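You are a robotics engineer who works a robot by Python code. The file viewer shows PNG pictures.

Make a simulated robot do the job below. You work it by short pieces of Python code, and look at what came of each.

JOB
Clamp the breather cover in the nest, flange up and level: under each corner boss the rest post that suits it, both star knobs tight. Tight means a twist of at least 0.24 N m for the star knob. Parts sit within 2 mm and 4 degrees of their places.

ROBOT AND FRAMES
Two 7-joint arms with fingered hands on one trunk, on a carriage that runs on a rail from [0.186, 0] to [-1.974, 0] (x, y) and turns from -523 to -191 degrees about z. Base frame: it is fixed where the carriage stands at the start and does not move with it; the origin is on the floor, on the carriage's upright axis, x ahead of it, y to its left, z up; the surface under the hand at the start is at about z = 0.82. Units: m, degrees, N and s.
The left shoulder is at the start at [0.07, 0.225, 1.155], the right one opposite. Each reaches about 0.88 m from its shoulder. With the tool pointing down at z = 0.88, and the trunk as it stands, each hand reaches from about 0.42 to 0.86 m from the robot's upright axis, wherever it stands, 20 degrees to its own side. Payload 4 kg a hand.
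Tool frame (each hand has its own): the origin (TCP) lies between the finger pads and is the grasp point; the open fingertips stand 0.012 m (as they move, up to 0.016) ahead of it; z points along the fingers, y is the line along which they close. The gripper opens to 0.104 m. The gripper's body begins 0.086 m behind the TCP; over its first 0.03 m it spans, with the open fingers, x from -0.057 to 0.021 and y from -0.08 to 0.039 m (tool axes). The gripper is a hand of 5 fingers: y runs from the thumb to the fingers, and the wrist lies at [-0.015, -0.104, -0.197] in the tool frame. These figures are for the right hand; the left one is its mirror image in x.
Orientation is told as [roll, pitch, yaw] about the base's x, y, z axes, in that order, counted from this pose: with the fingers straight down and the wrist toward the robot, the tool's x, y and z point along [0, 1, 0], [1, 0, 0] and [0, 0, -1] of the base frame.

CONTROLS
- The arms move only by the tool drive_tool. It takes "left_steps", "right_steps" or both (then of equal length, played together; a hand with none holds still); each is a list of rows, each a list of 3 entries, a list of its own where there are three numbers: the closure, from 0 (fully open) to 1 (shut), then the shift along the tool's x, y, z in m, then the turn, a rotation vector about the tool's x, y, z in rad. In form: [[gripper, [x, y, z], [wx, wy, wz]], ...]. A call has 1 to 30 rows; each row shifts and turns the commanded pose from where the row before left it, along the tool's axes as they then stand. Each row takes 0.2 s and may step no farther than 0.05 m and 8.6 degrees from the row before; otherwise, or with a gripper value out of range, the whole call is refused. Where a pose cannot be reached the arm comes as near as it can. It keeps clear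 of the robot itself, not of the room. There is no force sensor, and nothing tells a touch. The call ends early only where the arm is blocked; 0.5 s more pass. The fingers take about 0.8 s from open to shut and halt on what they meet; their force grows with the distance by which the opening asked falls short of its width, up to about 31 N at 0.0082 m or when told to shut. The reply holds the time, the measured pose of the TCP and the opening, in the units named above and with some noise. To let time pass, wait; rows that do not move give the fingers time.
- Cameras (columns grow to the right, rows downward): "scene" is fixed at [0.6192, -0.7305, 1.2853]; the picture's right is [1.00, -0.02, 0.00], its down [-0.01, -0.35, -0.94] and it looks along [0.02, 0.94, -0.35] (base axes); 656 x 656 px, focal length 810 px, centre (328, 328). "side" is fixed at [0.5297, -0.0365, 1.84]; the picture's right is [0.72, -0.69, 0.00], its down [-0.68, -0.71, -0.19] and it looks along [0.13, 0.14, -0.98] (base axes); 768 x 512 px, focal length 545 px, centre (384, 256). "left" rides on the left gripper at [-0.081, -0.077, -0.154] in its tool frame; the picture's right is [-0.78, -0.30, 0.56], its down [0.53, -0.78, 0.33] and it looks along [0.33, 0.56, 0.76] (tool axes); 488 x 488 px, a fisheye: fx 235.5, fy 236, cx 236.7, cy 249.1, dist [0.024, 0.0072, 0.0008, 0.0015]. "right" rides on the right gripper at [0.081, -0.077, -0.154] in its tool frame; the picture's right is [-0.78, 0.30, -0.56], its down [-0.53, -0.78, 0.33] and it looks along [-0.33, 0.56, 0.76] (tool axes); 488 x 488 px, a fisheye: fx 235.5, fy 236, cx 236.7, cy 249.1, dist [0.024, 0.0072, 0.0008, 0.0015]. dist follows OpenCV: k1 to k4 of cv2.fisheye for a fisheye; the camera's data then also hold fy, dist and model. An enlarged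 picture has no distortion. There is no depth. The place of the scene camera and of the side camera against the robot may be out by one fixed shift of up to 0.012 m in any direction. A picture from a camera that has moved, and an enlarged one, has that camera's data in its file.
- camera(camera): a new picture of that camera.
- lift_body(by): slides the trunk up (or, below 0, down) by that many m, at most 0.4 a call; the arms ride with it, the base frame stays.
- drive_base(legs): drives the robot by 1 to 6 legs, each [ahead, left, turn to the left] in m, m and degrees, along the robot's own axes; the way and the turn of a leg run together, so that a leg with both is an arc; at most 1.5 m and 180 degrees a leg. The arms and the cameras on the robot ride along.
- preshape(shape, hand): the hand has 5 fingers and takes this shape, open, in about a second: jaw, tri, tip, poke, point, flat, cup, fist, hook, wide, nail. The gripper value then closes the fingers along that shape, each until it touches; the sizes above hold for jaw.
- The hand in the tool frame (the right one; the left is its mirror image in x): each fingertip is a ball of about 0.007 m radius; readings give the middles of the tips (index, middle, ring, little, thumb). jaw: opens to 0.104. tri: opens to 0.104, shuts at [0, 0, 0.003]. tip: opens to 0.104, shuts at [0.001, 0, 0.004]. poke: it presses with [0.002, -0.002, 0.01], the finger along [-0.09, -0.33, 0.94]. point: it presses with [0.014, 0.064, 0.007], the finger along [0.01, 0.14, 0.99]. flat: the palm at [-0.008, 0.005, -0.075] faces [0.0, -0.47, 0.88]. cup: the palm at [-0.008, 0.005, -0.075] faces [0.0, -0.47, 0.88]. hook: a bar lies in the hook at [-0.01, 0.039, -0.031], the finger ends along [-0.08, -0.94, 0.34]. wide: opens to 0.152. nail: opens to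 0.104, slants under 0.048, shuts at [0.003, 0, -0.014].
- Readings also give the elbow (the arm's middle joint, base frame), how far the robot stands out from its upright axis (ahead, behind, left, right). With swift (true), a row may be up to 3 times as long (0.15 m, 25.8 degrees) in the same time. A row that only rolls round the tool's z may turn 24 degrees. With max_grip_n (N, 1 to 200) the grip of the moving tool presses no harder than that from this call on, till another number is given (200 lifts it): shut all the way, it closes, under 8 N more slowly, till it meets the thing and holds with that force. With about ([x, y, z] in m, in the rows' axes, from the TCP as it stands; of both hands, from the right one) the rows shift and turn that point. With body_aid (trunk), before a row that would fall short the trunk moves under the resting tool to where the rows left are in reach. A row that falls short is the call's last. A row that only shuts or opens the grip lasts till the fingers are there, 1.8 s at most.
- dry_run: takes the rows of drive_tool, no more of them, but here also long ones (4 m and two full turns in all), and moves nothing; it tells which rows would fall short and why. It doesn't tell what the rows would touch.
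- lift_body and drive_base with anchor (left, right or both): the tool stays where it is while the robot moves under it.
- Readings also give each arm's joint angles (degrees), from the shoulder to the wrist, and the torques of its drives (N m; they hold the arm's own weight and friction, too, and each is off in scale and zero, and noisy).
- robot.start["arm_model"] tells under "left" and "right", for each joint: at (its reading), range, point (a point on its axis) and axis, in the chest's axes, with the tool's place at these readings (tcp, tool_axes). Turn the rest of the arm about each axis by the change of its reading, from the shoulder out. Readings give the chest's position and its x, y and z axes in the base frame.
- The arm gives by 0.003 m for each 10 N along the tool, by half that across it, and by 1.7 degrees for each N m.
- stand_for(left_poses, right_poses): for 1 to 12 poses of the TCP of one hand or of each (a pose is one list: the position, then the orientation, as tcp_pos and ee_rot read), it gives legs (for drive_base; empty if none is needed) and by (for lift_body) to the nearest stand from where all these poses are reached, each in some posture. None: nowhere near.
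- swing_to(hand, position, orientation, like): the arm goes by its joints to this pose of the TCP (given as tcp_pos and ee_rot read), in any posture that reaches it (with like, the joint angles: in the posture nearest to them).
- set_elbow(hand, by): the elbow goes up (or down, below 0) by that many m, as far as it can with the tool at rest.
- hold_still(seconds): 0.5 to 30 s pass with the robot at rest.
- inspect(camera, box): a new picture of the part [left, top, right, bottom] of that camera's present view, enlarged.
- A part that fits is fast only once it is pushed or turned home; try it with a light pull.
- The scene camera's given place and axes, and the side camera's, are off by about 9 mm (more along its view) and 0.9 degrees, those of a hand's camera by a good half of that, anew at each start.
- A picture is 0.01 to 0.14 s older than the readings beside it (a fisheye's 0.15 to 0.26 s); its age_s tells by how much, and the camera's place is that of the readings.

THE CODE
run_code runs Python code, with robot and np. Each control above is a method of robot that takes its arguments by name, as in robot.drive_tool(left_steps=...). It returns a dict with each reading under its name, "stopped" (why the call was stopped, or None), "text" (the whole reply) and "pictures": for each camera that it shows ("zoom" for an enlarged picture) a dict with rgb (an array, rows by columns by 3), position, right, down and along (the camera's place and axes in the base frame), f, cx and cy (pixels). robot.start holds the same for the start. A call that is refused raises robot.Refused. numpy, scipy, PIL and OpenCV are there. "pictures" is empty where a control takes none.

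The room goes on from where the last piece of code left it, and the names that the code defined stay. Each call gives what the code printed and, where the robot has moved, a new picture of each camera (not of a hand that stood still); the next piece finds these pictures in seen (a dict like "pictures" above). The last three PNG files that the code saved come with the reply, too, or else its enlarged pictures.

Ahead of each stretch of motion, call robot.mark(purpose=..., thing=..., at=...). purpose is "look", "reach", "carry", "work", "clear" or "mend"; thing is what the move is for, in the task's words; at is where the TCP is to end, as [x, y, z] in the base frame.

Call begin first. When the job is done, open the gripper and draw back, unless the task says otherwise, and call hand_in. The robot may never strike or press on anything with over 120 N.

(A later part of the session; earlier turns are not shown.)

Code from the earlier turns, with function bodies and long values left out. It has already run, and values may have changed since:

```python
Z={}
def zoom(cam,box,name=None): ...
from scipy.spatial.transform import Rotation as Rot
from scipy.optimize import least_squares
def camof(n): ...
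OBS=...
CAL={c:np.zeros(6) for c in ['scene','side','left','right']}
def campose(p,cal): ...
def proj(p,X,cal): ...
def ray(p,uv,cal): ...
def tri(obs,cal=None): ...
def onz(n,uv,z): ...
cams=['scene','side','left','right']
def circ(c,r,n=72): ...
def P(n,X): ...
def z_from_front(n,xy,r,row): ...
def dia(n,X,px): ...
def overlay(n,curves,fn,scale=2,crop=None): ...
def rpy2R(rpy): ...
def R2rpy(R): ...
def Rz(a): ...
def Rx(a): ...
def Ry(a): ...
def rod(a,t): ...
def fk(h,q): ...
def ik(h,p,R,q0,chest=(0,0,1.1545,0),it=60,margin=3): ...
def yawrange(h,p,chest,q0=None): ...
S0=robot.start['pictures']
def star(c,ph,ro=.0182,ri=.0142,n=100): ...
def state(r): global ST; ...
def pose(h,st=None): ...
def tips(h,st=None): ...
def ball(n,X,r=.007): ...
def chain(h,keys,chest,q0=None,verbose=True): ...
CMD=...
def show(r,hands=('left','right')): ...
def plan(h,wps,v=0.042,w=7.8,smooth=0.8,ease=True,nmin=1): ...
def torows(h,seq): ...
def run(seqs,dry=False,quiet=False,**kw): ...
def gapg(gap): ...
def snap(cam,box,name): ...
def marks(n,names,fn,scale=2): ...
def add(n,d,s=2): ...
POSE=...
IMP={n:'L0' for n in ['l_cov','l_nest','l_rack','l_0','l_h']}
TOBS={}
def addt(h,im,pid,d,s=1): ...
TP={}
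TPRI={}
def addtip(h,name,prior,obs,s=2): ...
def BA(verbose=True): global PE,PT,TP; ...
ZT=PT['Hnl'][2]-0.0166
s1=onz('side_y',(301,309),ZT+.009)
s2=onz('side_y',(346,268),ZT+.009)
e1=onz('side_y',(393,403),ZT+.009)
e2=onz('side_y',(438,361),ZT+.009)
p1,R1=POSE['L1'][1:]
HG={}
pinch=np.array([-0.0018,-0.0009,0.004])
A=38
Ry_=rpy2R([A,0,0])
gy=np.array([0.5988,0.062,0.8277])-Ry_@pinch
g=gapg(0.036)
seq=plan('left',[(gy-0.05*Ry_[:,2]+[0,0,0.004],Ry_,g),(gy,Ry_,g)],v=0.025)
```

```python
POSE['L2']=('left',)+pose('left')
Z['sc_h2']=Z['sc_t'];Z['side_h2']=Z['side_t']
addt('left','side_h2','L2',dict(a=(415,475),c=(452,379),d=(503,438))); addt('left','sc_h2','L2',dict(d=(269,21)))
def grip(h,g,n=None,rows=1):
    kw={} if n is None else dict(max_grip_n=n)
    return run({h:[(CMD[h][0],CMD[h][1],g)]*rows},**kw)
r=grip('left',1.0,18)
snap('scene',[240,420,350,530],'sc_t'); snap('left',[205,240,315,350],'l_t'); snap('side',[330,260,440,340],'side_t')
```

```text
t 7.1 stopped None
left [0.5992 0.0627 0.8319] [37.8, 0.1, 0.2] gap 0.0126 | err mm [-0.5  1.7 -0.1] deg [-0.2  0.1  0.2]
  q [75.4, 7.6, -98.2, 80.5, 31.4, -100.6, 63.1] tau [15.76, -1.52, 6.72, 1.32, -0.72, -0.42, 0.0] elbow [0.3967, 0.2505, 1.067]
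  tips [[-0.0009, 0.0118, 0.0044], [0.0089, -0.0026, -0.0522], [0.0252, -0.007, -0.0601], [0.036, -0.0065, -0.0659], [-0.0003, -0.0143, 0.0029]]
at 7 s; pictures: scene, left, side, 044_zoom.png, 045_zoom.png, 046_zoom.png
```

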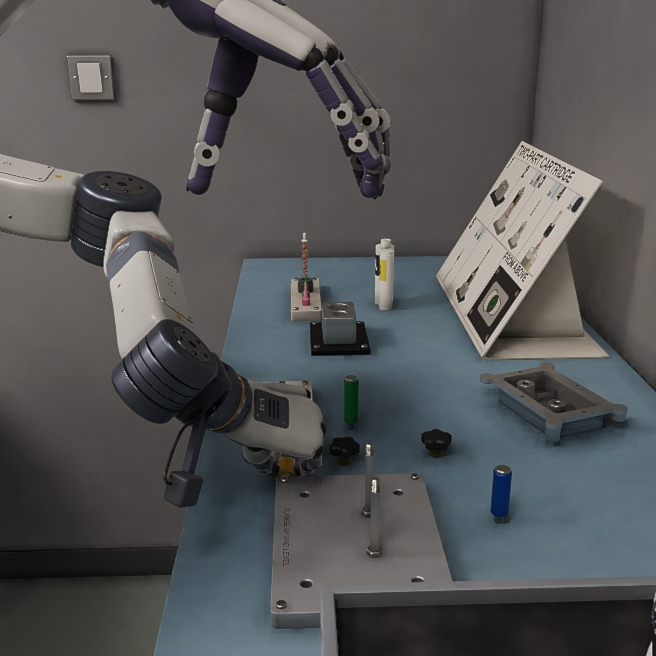

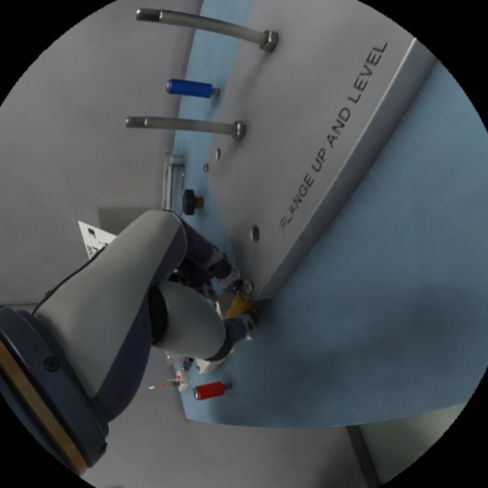

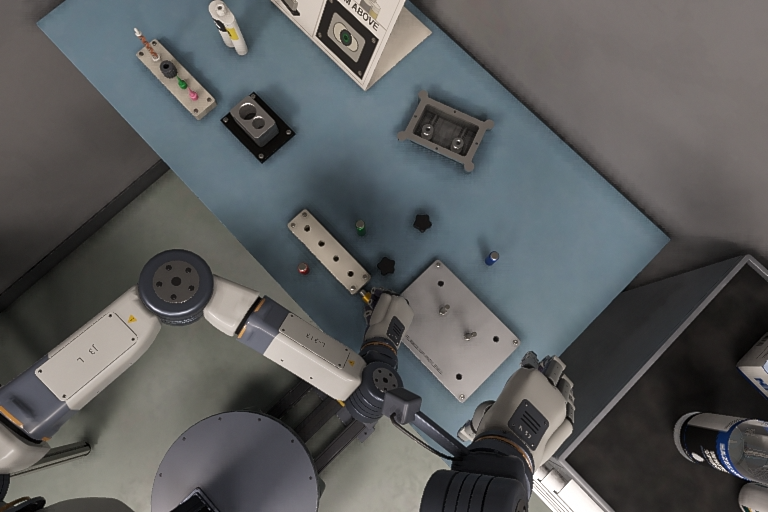

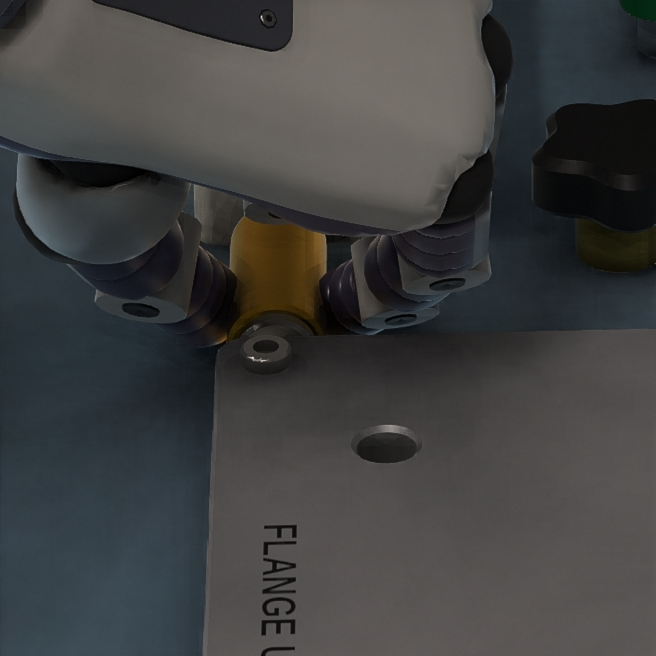

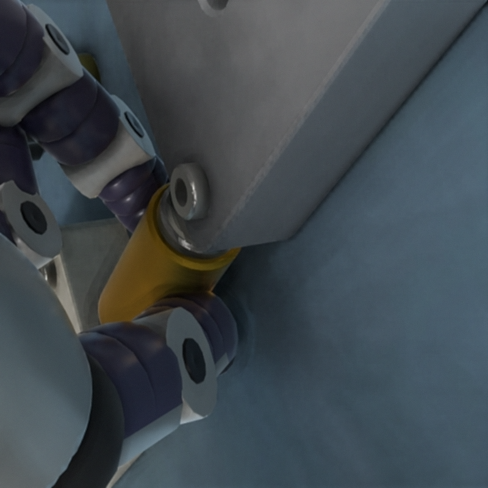

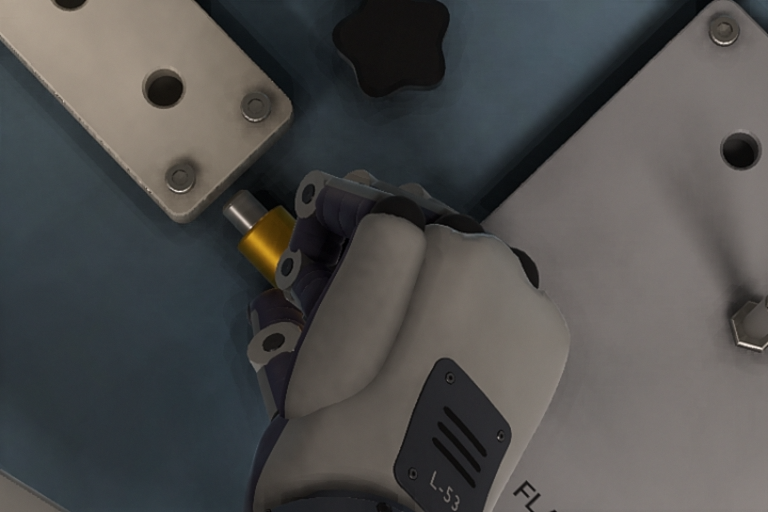

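```python
robot.mark(purpose='carry',thing='yellow rest post',at=[0.714,0.002,0.862])
p,R,g=CMD['left']
seq=plan('left',[(p+[0,0,0.025],R,1.0),(p+[0.008,0.008,0.06],rpy2R([30,0,0]),1.0)],v=0.022)
r=run({'left':seq})
def around(cam,X,half,name):
    base={'scene':'sc0','side':'side0'}.get(cam)
    pic=Z[base] if base else robot.camera(camera=cam)['pictures'][cam]
    u=proj(pic,np.array(X,float),CAL[cam]); H,W=pic['rgb'].shape[:2]; hx=half*W/H
    x0=np.clip(u[0]-hx,0,W-2*hx); y0=np.clip(u[1]-half,0,H-2*half)
    return snap(cam,[x0,y0,x0+2*hx,y0+2*half],name)
p,R=pose('left')
around('scene',p,55,'sc_t');around('left',p,55,'l_t');around('side',p,42,'side_t')
```

```text
t 8.8 stopped None
left [0.6063 0.0689 0.8926] [30.0, 0.2, 0.1] gap 0.0124 | err mm [-1.4 -0.1  0.6] deg [-0.   0.2  0.1]
  q [80.0, 13.7, -91.5, 88.1, 36.4, -100.2, 62.2] tau [15.71, -0.71, 7.08, 1.23, -0.81, -0.28, 0.03] elbow [0.402, 0.2869, 1.0996]
  tips [[-0.0009, 0.0118, 0.0044], [0.0085, -0.0019, -0.0581], [0.0248, -0.005, -0.0649], [0.037, -0.005, -0.0714], [-0.0003, -0.0143, 0.0029]]
at 9 s; pictures: scene, left, side, 049_zoom.png, 051_zoom.png, 052_zoom.png
```

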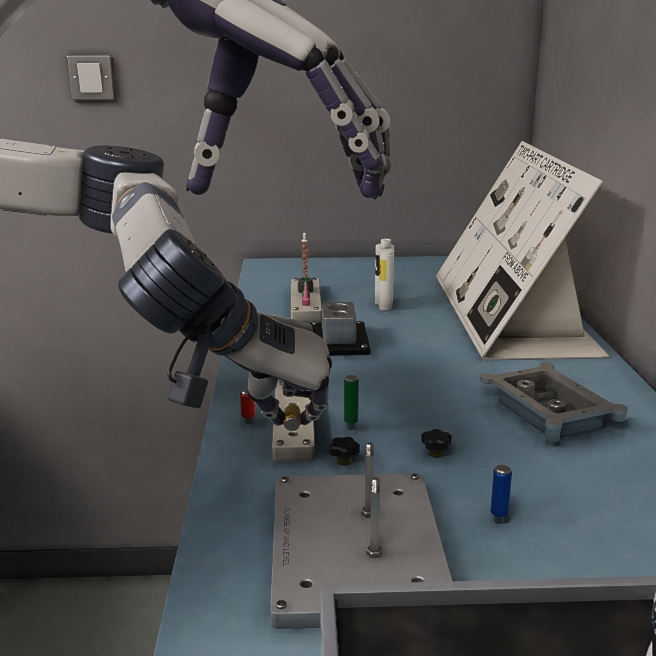

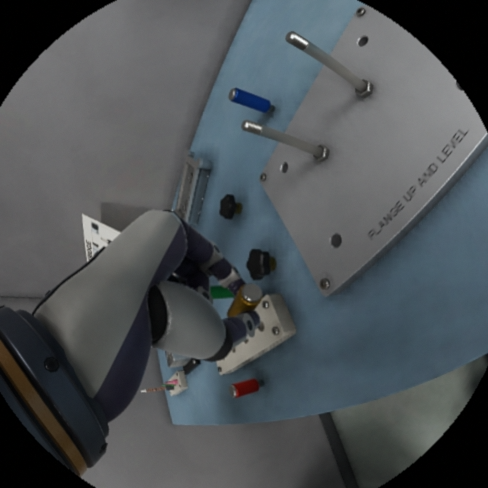

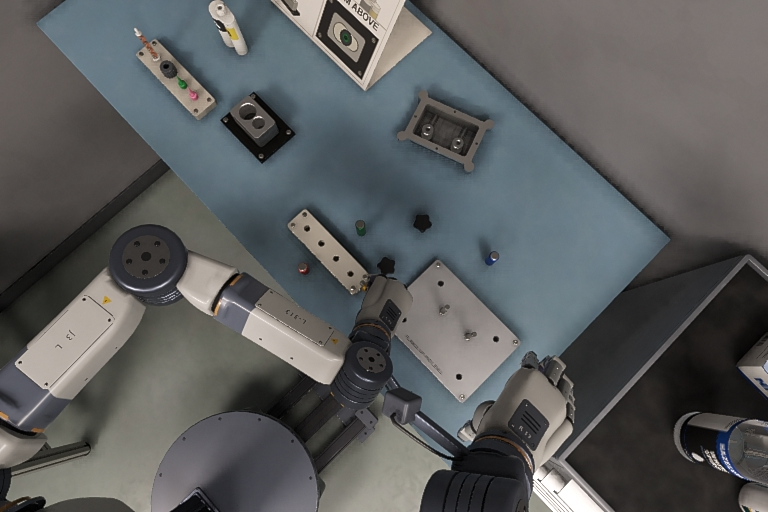

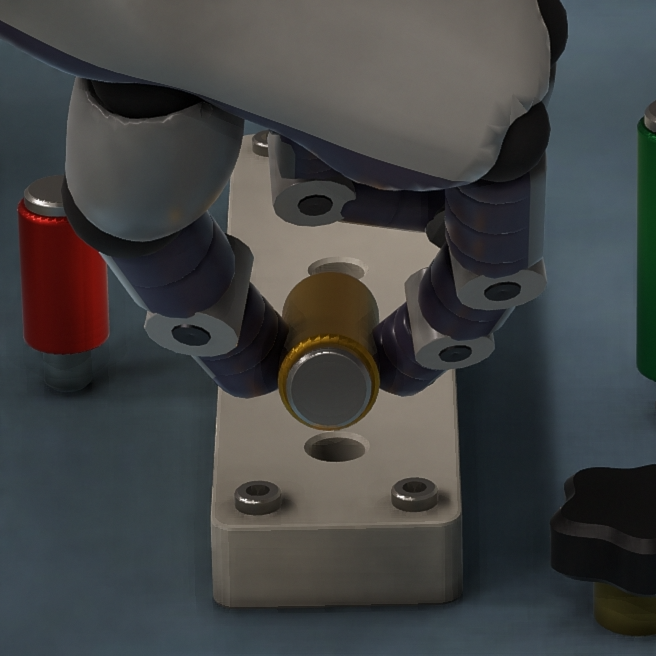

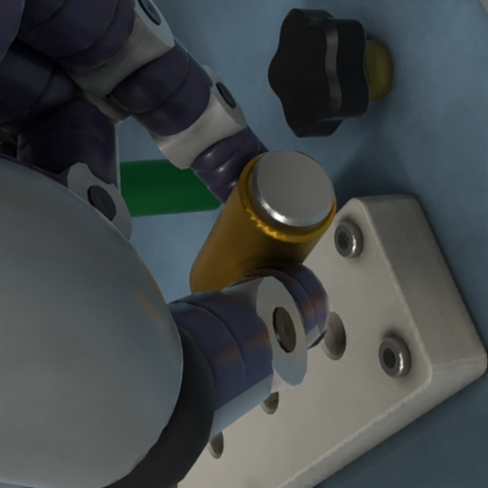

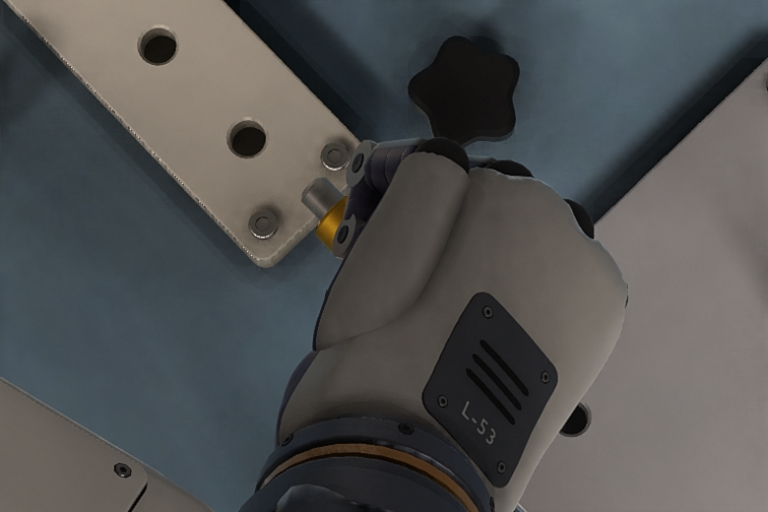

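```python
p,R=pose('left')
POSE['L3']=('left',p,R); Z['side_h3']=Z['side_t']; Z['l_h3']=Z['l_t']; IMP['l_h3']='L3'
addt('left','side_h3','L3',dict(a=(443,402),b=(502,467),c=(489,312),d=(546,377)))
cap=tri({'sc_t':(329,387),'l_t':(293,188)}); capT=R.T@(cap-p)
axT=rpy2R([37.8,0.1,0.2]).T@np.array([0.0,1,0])
print('cap in tool',capT,'axis',axT,'peg end px',P('side_t',p+R@(capT+0.053*axT)),P('side_t',p+R@(capT+0.042*axT)),P('sc_t',p+R@(capT+0.042*axT)))
Rp=rpy2R([-52.2,0,0]); print(Rp@axT)
H=PT['Hfl']
tgt=H+[0,0,0.053+0.008]-Rp@capT; print(tgt)
seq=plan('left',[(np.array([0.67,0.04,0.925]),rpy2R([-20,0,0]),1.0),(tgt+[0,0,0.015],Rp,1.0),(tgt,Rp,1.0)],v=0.03,w=7.5)
run({'left':seq},dry=True);
```

```text
cap in tool [-0.0147 -0.0006 -0.0052] axis [0.7902 0.0035 0.6129] peg end px [298.9114 174.0984] [324.3568 200.0149] [331.706  310.8238]
[ 0.0035  0.     -1.    ]
[0.7148 0.0071 0.8806]
rows 15 every row is in reach
left fingertips at the last pose, as now bent (base frame): [[0.727, 0.004, 0.879], [0.713, 0.059, 0.91], [0.71, 0.074, 0.901], [0.71, 0.087, 0.895], [0.701, 0.005, 0.879]]
at 9 s; pictures: scene, side
```

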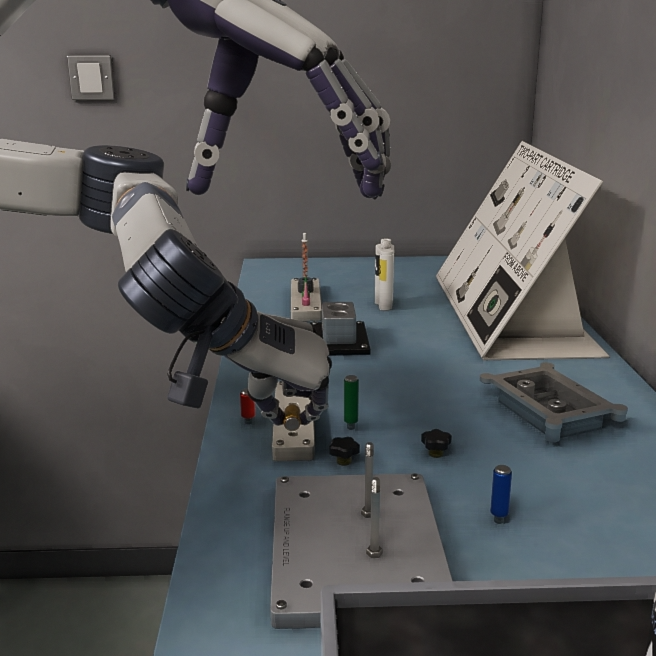

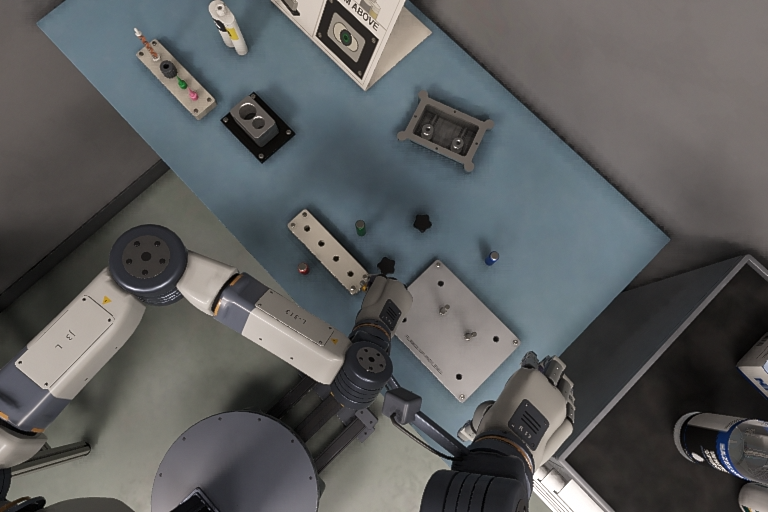

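```python
r=run({'left':seq})
X=H+[0,0,0.025]
around('scene',X,55,'sc_t');around('right',X,40,'r_t');around('side',X,42,'side_t')
```

```text
t 12.3 stopped None
left [0.7162 0.0098 0.8796] [-52.1, 0.0, 0.1] gap 0.0123 | err mm [ 1.4  2.7 -1. ] deg [0.1 0.  0.1]
  q [56.8, 24.0, -59.4, 68.7, 73.3, -33.0, 45.5] tau [16.44, 0.63, 6.57, 3.7, 0.11, 1.32, -0.05] elbow [0.3395, 0.3471, 0.9874]
  tips [[-0.0009, 0.0118, 0.0044], [0.0085, -0.0019, -0.0581], [0.0247, -0.0035, -0.0654], [0.037, -0.005, -0.0714], [-0.0003, -0.0143, 0.0029]]
at 12 s; pictures: scene, left, side, 057_zoom.png, 059_zoom.png, 060_zoom.png
```

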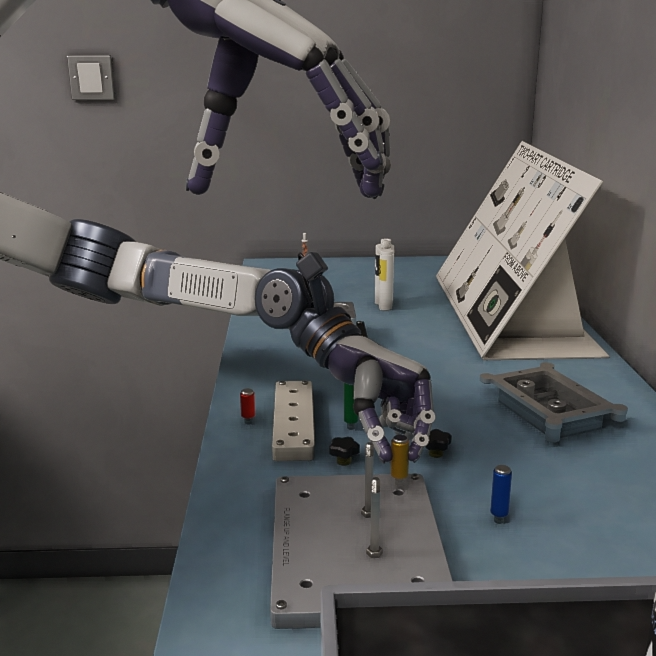

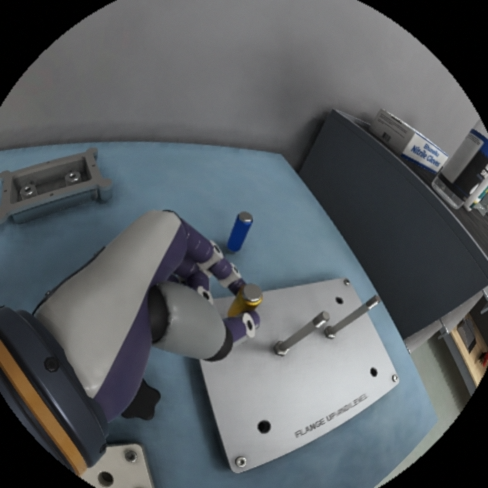

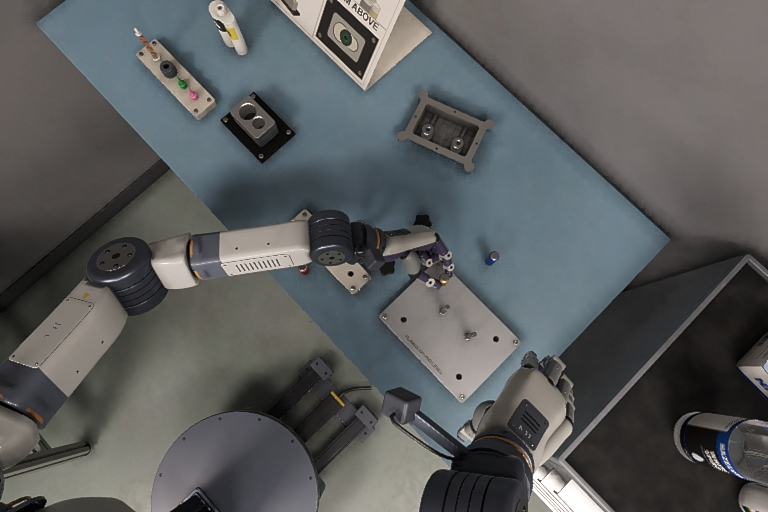

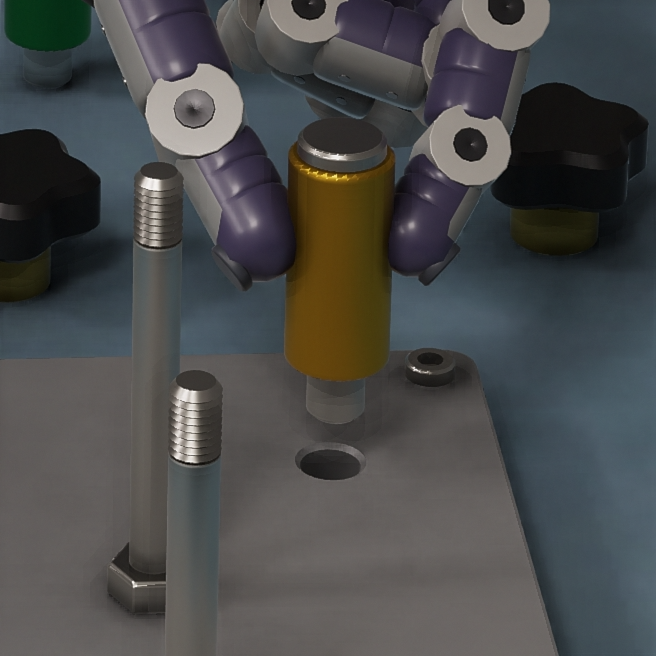

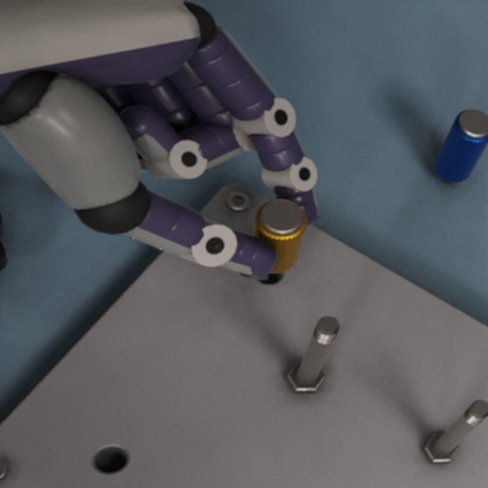

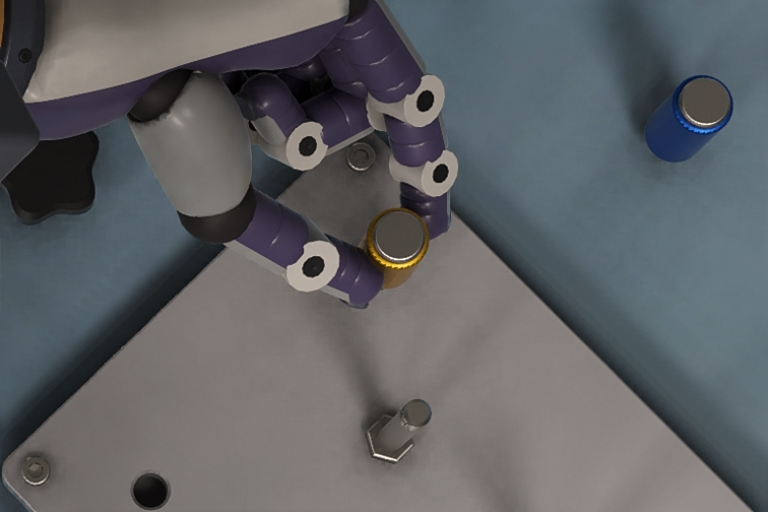

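```python
POSE['L4']=('left',)+pose('left')
def ring(c,a,r,n=60):
    a=np.array(a,float);a/=np.linalg.norm(a); u=np.cross(a,[1,0,0]);u/=np.linalg.norm(u);v=np.cross(a,u);t=np.linspace(0,2*np.pi,n)
    return c+r*(np.outer(np.cos(t),u)+np.outer(np.sin(t),v))
def postcurves(cap,a,L):
    return [(ring(cap,a,.0065),(255,255,0)),(ring(cap+a*.0035,a,.009),(255,0,255)),(ring(cap+a*L,a,.009),(255,0,0)),(ring(cap+a*(L+.0105),a,.005),(0,255,0))]
cap=tri({'sc_t':(342,137),'side_t':(399,233),'r_t':(283,216)})
print(cap,cap-H,[P(n,cap) for n in ['sc_t','side_t','r_t']])
a=np.array([0,0,-1.])
for i,(n,crop) in enumerate([('sc_t',[230,100,450,500]),('side_t',[330,180,470,320]),('r_t',[220,170,340,310])]):
    overlay(n,postcurves(cap,a,.042)+[(circ(H,.0061),(0,255,255))],'o%d.png'%(i+1),scale=2 if i==0 else 5,crop=crop)
```

```text
[0.7152 0.003  0.8967] [0.001  0.0008 0.0623] [array([344.1879, 136.5918]), array([398.5714, 233.9862]), array([282.5588, 215.9977])]
at 12 s; pictures: o1.png, o2.png, o3.png
```

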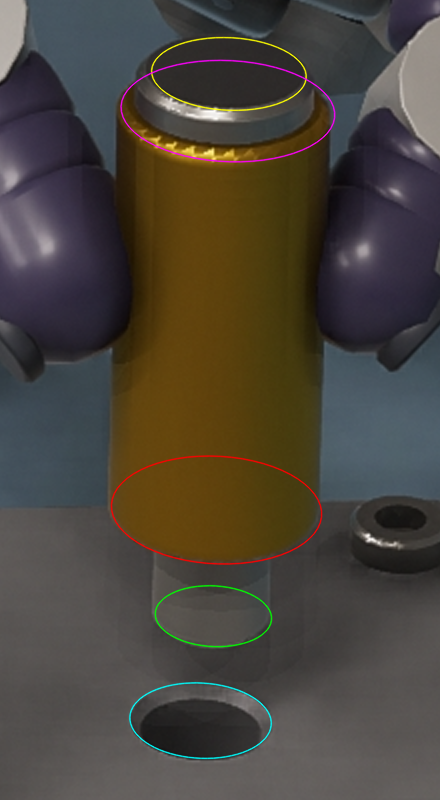

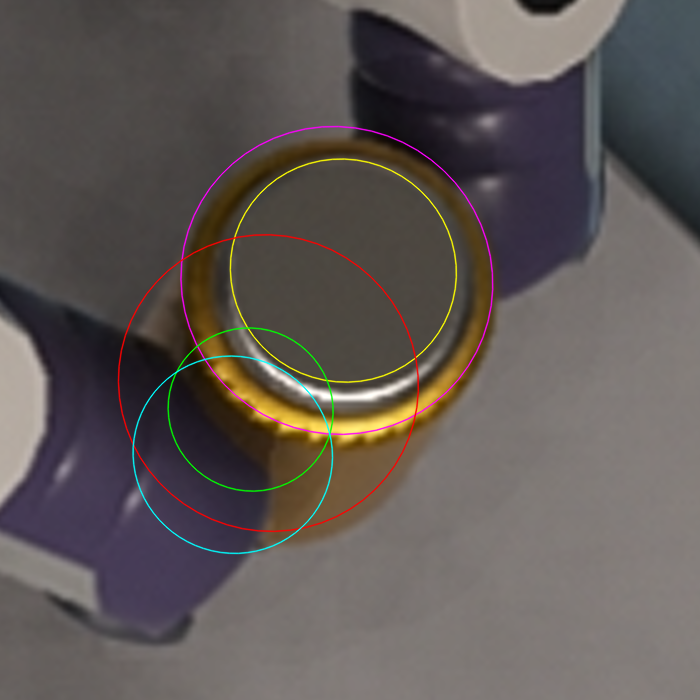

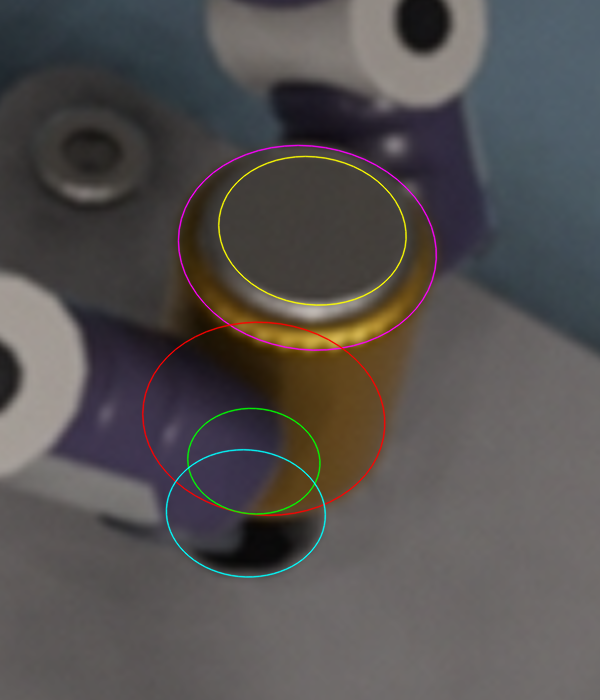

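```python
p,R=pose('left')
tipW=cap+np.array([-0.0003,-0.0009,-0.0525]); axW=(tipW-cap)/np.linalg.norm(tipW-cap)
tipT=R.T@(tipW-p); axT=R.T@axW; print(tipT,axT)
def upright(R,axT):
    a=R@axT; v=np.cross(a,[0,0,-1.]); s=np.linalg.norm(v)
    return Rot.from_rotvec(v/s*np.arcsin(s)).as_matrix()@R if s>1e-9 else R
def comp(h,pd,Rd,k=1.0):
    p,R=pose(h); pc,Rc,g=CMD[h]
    dR=Rot.from_rotvec(k*Rot.from_matrix(Rc@R.T).as_rotvec()).as_matrix()
    return pd+k*(pc-p), dR@Rd
def lin(h,p,R,g,n):
    p0,R0_,g0=CMD[h]; rv=Rot.from_matrix(R0_.T@R).as_rotvec()
    return [(p0+s*(p-p0),R0_@Rot.from_rotvec(s*rv).as_matrix(),g0+s*(g-g0)) for s in np.arange(1,n+1)/n]
Rd=upright(R,axT); pd=H+[0,0,0.0015]-Rd@tipT
pc,Rc=comp('left',pd,Rd)
r=run({'left':lin('left',pc,Rc,1.0,2)})
p,R=pose('left'); print('peg-hole mm',(p+R@tipT-H)*1000,R@axT)
around('scene',X,55,'sc_t');
```

```text
[ 0.0232 -0.0013  0.0278] [ 0.7784 -0.0057  0.6277]
t 13.0 stopped None
left [0.714  0.0073 0.8728] [-51.4, -0.6, 0.1] gap 0.0123 | err mm [0.  0.7 0.4] deg [-0.18 -0.27  0.1 ]
  q [57.0, 24.3, -61.5, 68.8, 72.7, -31.3, 46.4] tau [16.94, 1.29, 6.45, 3.85, 0.28, 1.39, -0.02] elbow [0.3415, 0.3486, 0.9914]
  tips [[-0.0009, 0.0118, 0.0044], [0.0085, -0.0019, -0.0581], [0.0247, -0.0035, -0.0654], [0.037, -0.005, -0.0714], [-0.0003, -0.0143, 0.0029]]
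peg-hole mm [-1.1543 -2.1275  2.9219] [ 0.0047 -0.0049 -1.    ]
at 13 s; pictures: scene, left, side, 063_zoom.png
```

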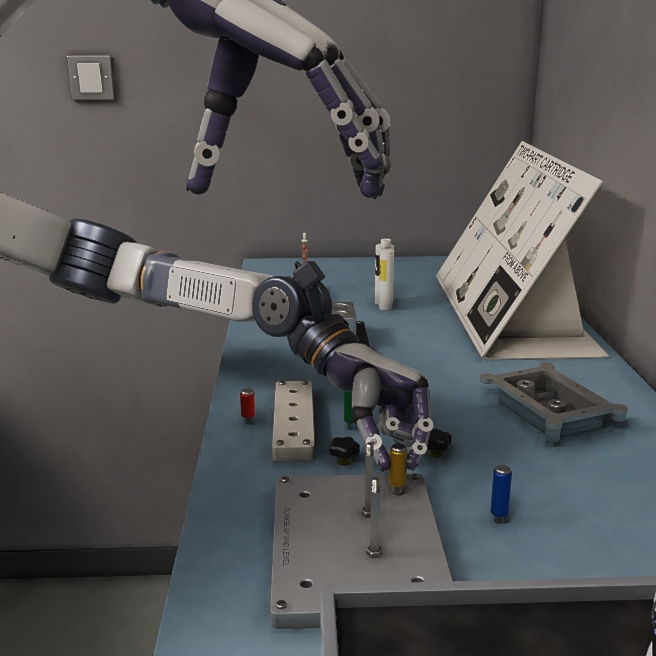

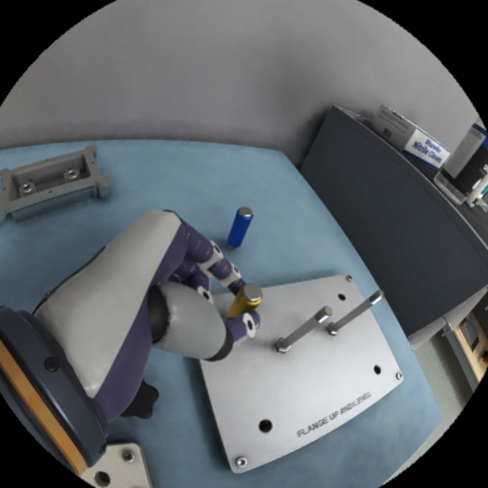

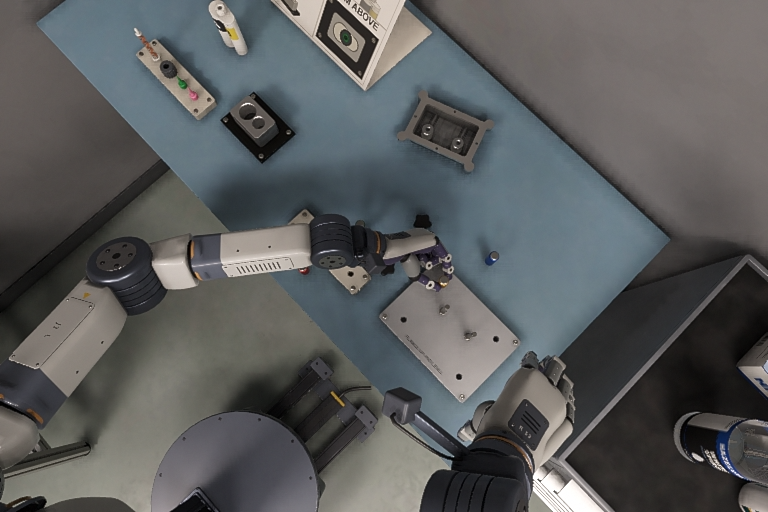

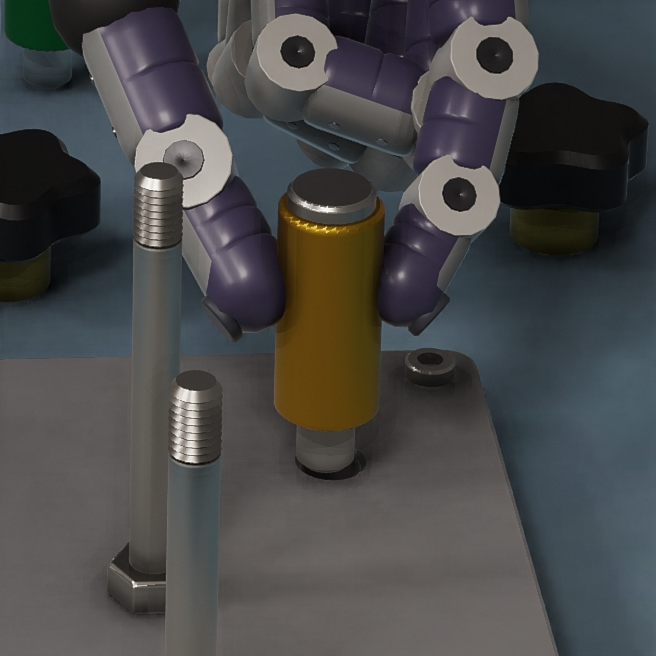

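```python
pc=H+[0,-0.0004,0.0008]-Rd@tipT
seq=lin('left',pc,Rd,1.0,1)+[(pc+[0,0,-d],Rd,1.0) for d in (0.001,0.003,0.006,0.009)]
r=run({'left':seq})
p,R=pose('left'); print('peg-hole mm',(p+R@tipT-H)*1000,R@axT)
around('scene',X,55,'sc_t');
```

```text
t 14.4 stopped None
left [0.7158 0.0106 0.8625] [-51.0, -0.4, 0.1] gap 0.0124 | err mm [0.5 1.7 0.8] deg [ 0.12 -0.07  0.  ]
  q [56.5, 23.8, -61.4, 67.2, 73.7, -30.8, 44.2] tau [17.07, 0.59, 6.5, 3.57, 0.06, 1.21, -0.06] elbow [0.336, 0.3471, 0.9882]
  tips [[-0.0009, 0.0118, 0.0044], [0.0085, -0.0019, -0.0581], [0.0247, -0.0035, -0.0654], [0.037, -0.005, -0.0714], [-0.0011, -0.0139, 0.0034]]
peg-hole mm [ 0.5216  1.4203 -7.4242] [ 0.0012  0.0021 -1.    ]
at 14 s; pictures: scene, left, side, 066_zoom.png
```

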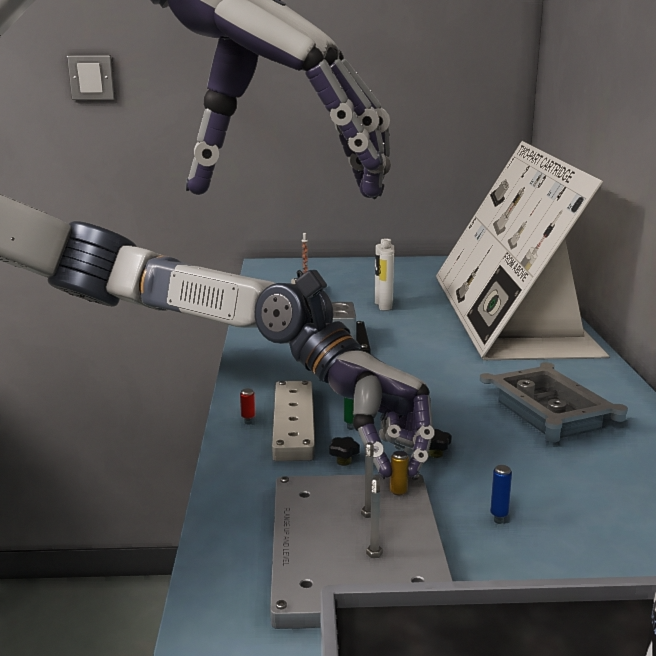

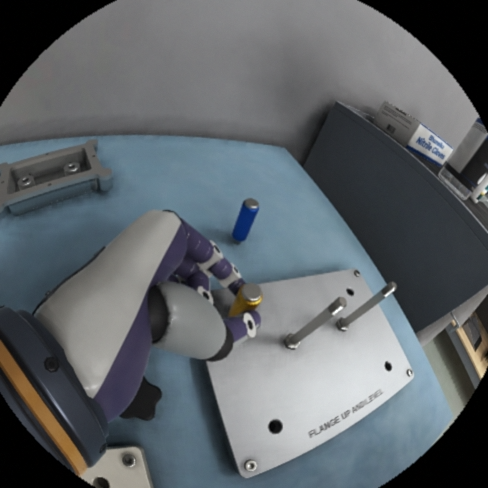

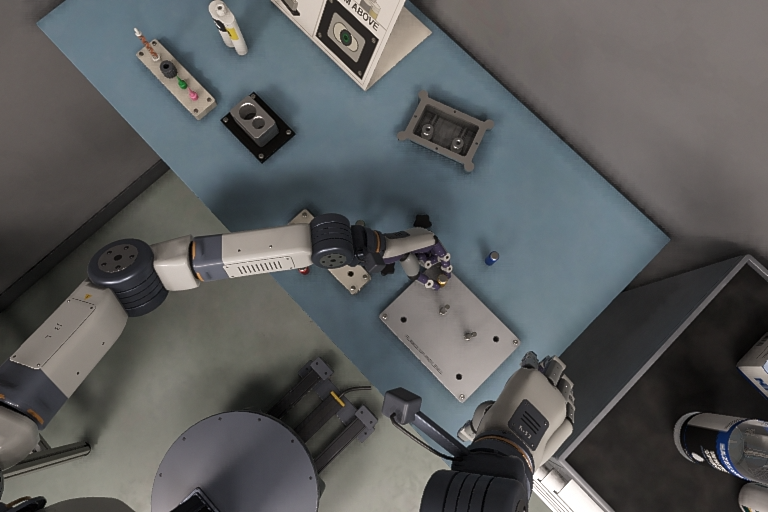

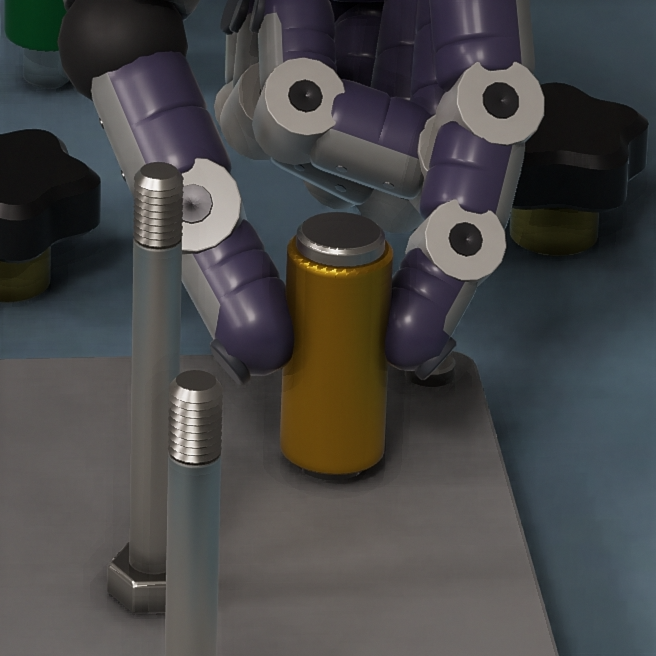

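```python
p,R,g=CMD['left']
r=run({'left':lin('left',p+[-0.0002,-0.0007,-0.0052],R,1.0,2)})
p,R=pose('left'); print('peg-hole mm',(p+R@tipT-H)*1000,R@axT)
around('scene',X,55,'sc_t');
overlay('sc_t',postcurves(H+[0,0,.042],np.array([0,0,-1.]),.042),'o1.png',scale=2,crop=[200,180,470,520])
```

```text
t 15.2 stopped None
left [0.715  0.009  0.8605] [-51.1, -0.7, 0.1] gap 0.0124 | err mm [-0.1  0.8  4. ] deg [ 0.02 -0.37  0.  ]
  q [56.1, 23.6, -61.4, 66.9, 73.7, -30.4, 43.8] tau [14.42, 1.43, 5.44, 3.34, -0.05, 0.68, -0.12] elbow [0.337, 0.348, 0.986]
  tips [[-0.0009, 0.0118, 0.0044], [0.0085, -0.0019, -0.0581], [0.0247, -0.0035, -0.0654], [0.037, -0.005, -0.0714], [-0.0011, -0.0139, 0.0034]]
peg-hole mm [-0.0922 -0.2414 -9.4171] [ 0.0065  0.0003 -1.    ]
at 15 s; pictures: scene, side, o1.png
```

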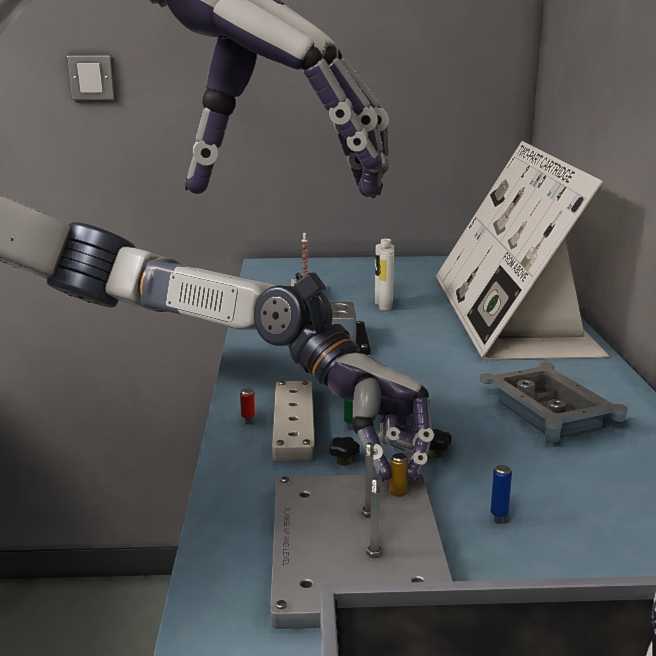

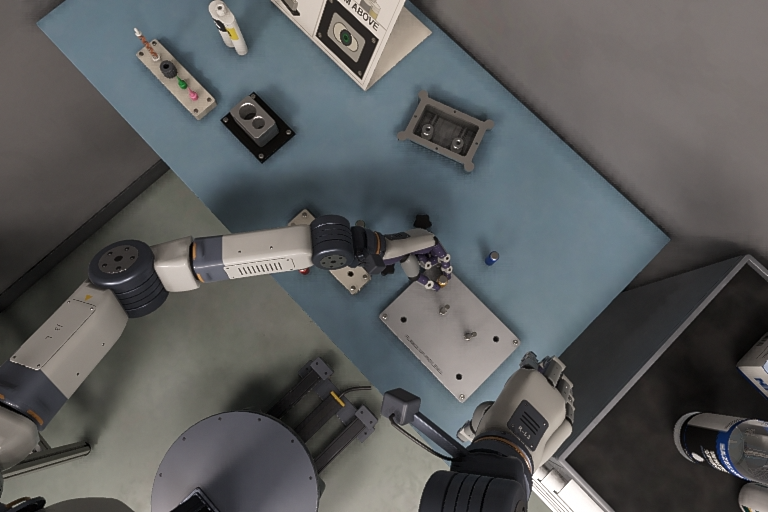

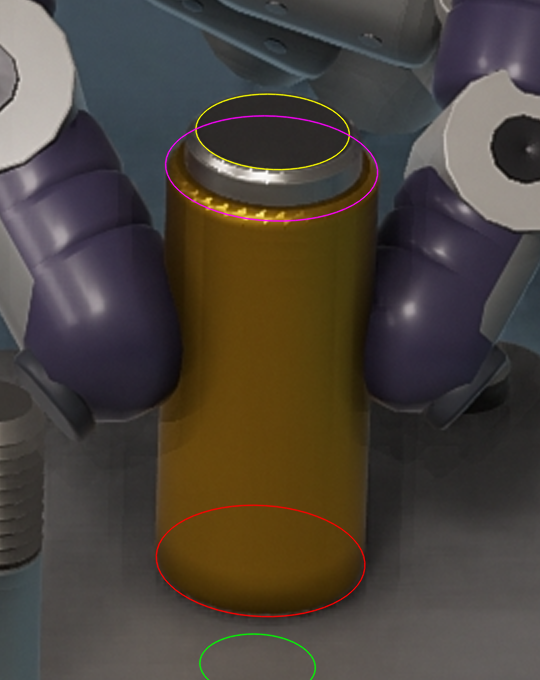

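```python
r=robot.camera(camera='left'); print(r.keys())
snap('left',[275,255,425,405],'l_b1'); snap('left',[205,385,305,485],'l_b2'); snap('left',[0,130,120,250],'l_b3')
def pose_from_cam(h,pic):
    ref=S0[h]; _,p0,Rr=POSE['L0' if h=='left' else 'R0']
    c0,A0=campose(ref,np.zeros(6)); c1,A1=campose(pic,np.zeros(6))
    R=A1@A0.T@Rr; return c1-R@(Rr.T@(c0-p0)),R
pp,RR=pose_from_cam('left',Z['l_b1']); print(pp,R2rpy(RR),pose('left')[0])
POSE['L5']=('left',pp,RR); IMP.update({n:'L5' for n in ['l_b1','l_b2','l_b3']})
for i,n in enumerate(['l_b1','l_b2','l_b3']): marks(n,list(PT),'o%d.png'%(i+1))
```

```text
dict_keys(['stopped', 'text', 'taken', 'pictures'])
[0.7135 0.0092 0.8604] [-51.1169  -0.5535   0.0976] [0.715  0.009  0.8605]
at 15 s; pictures: o1.png, o2.png, o3.png
```

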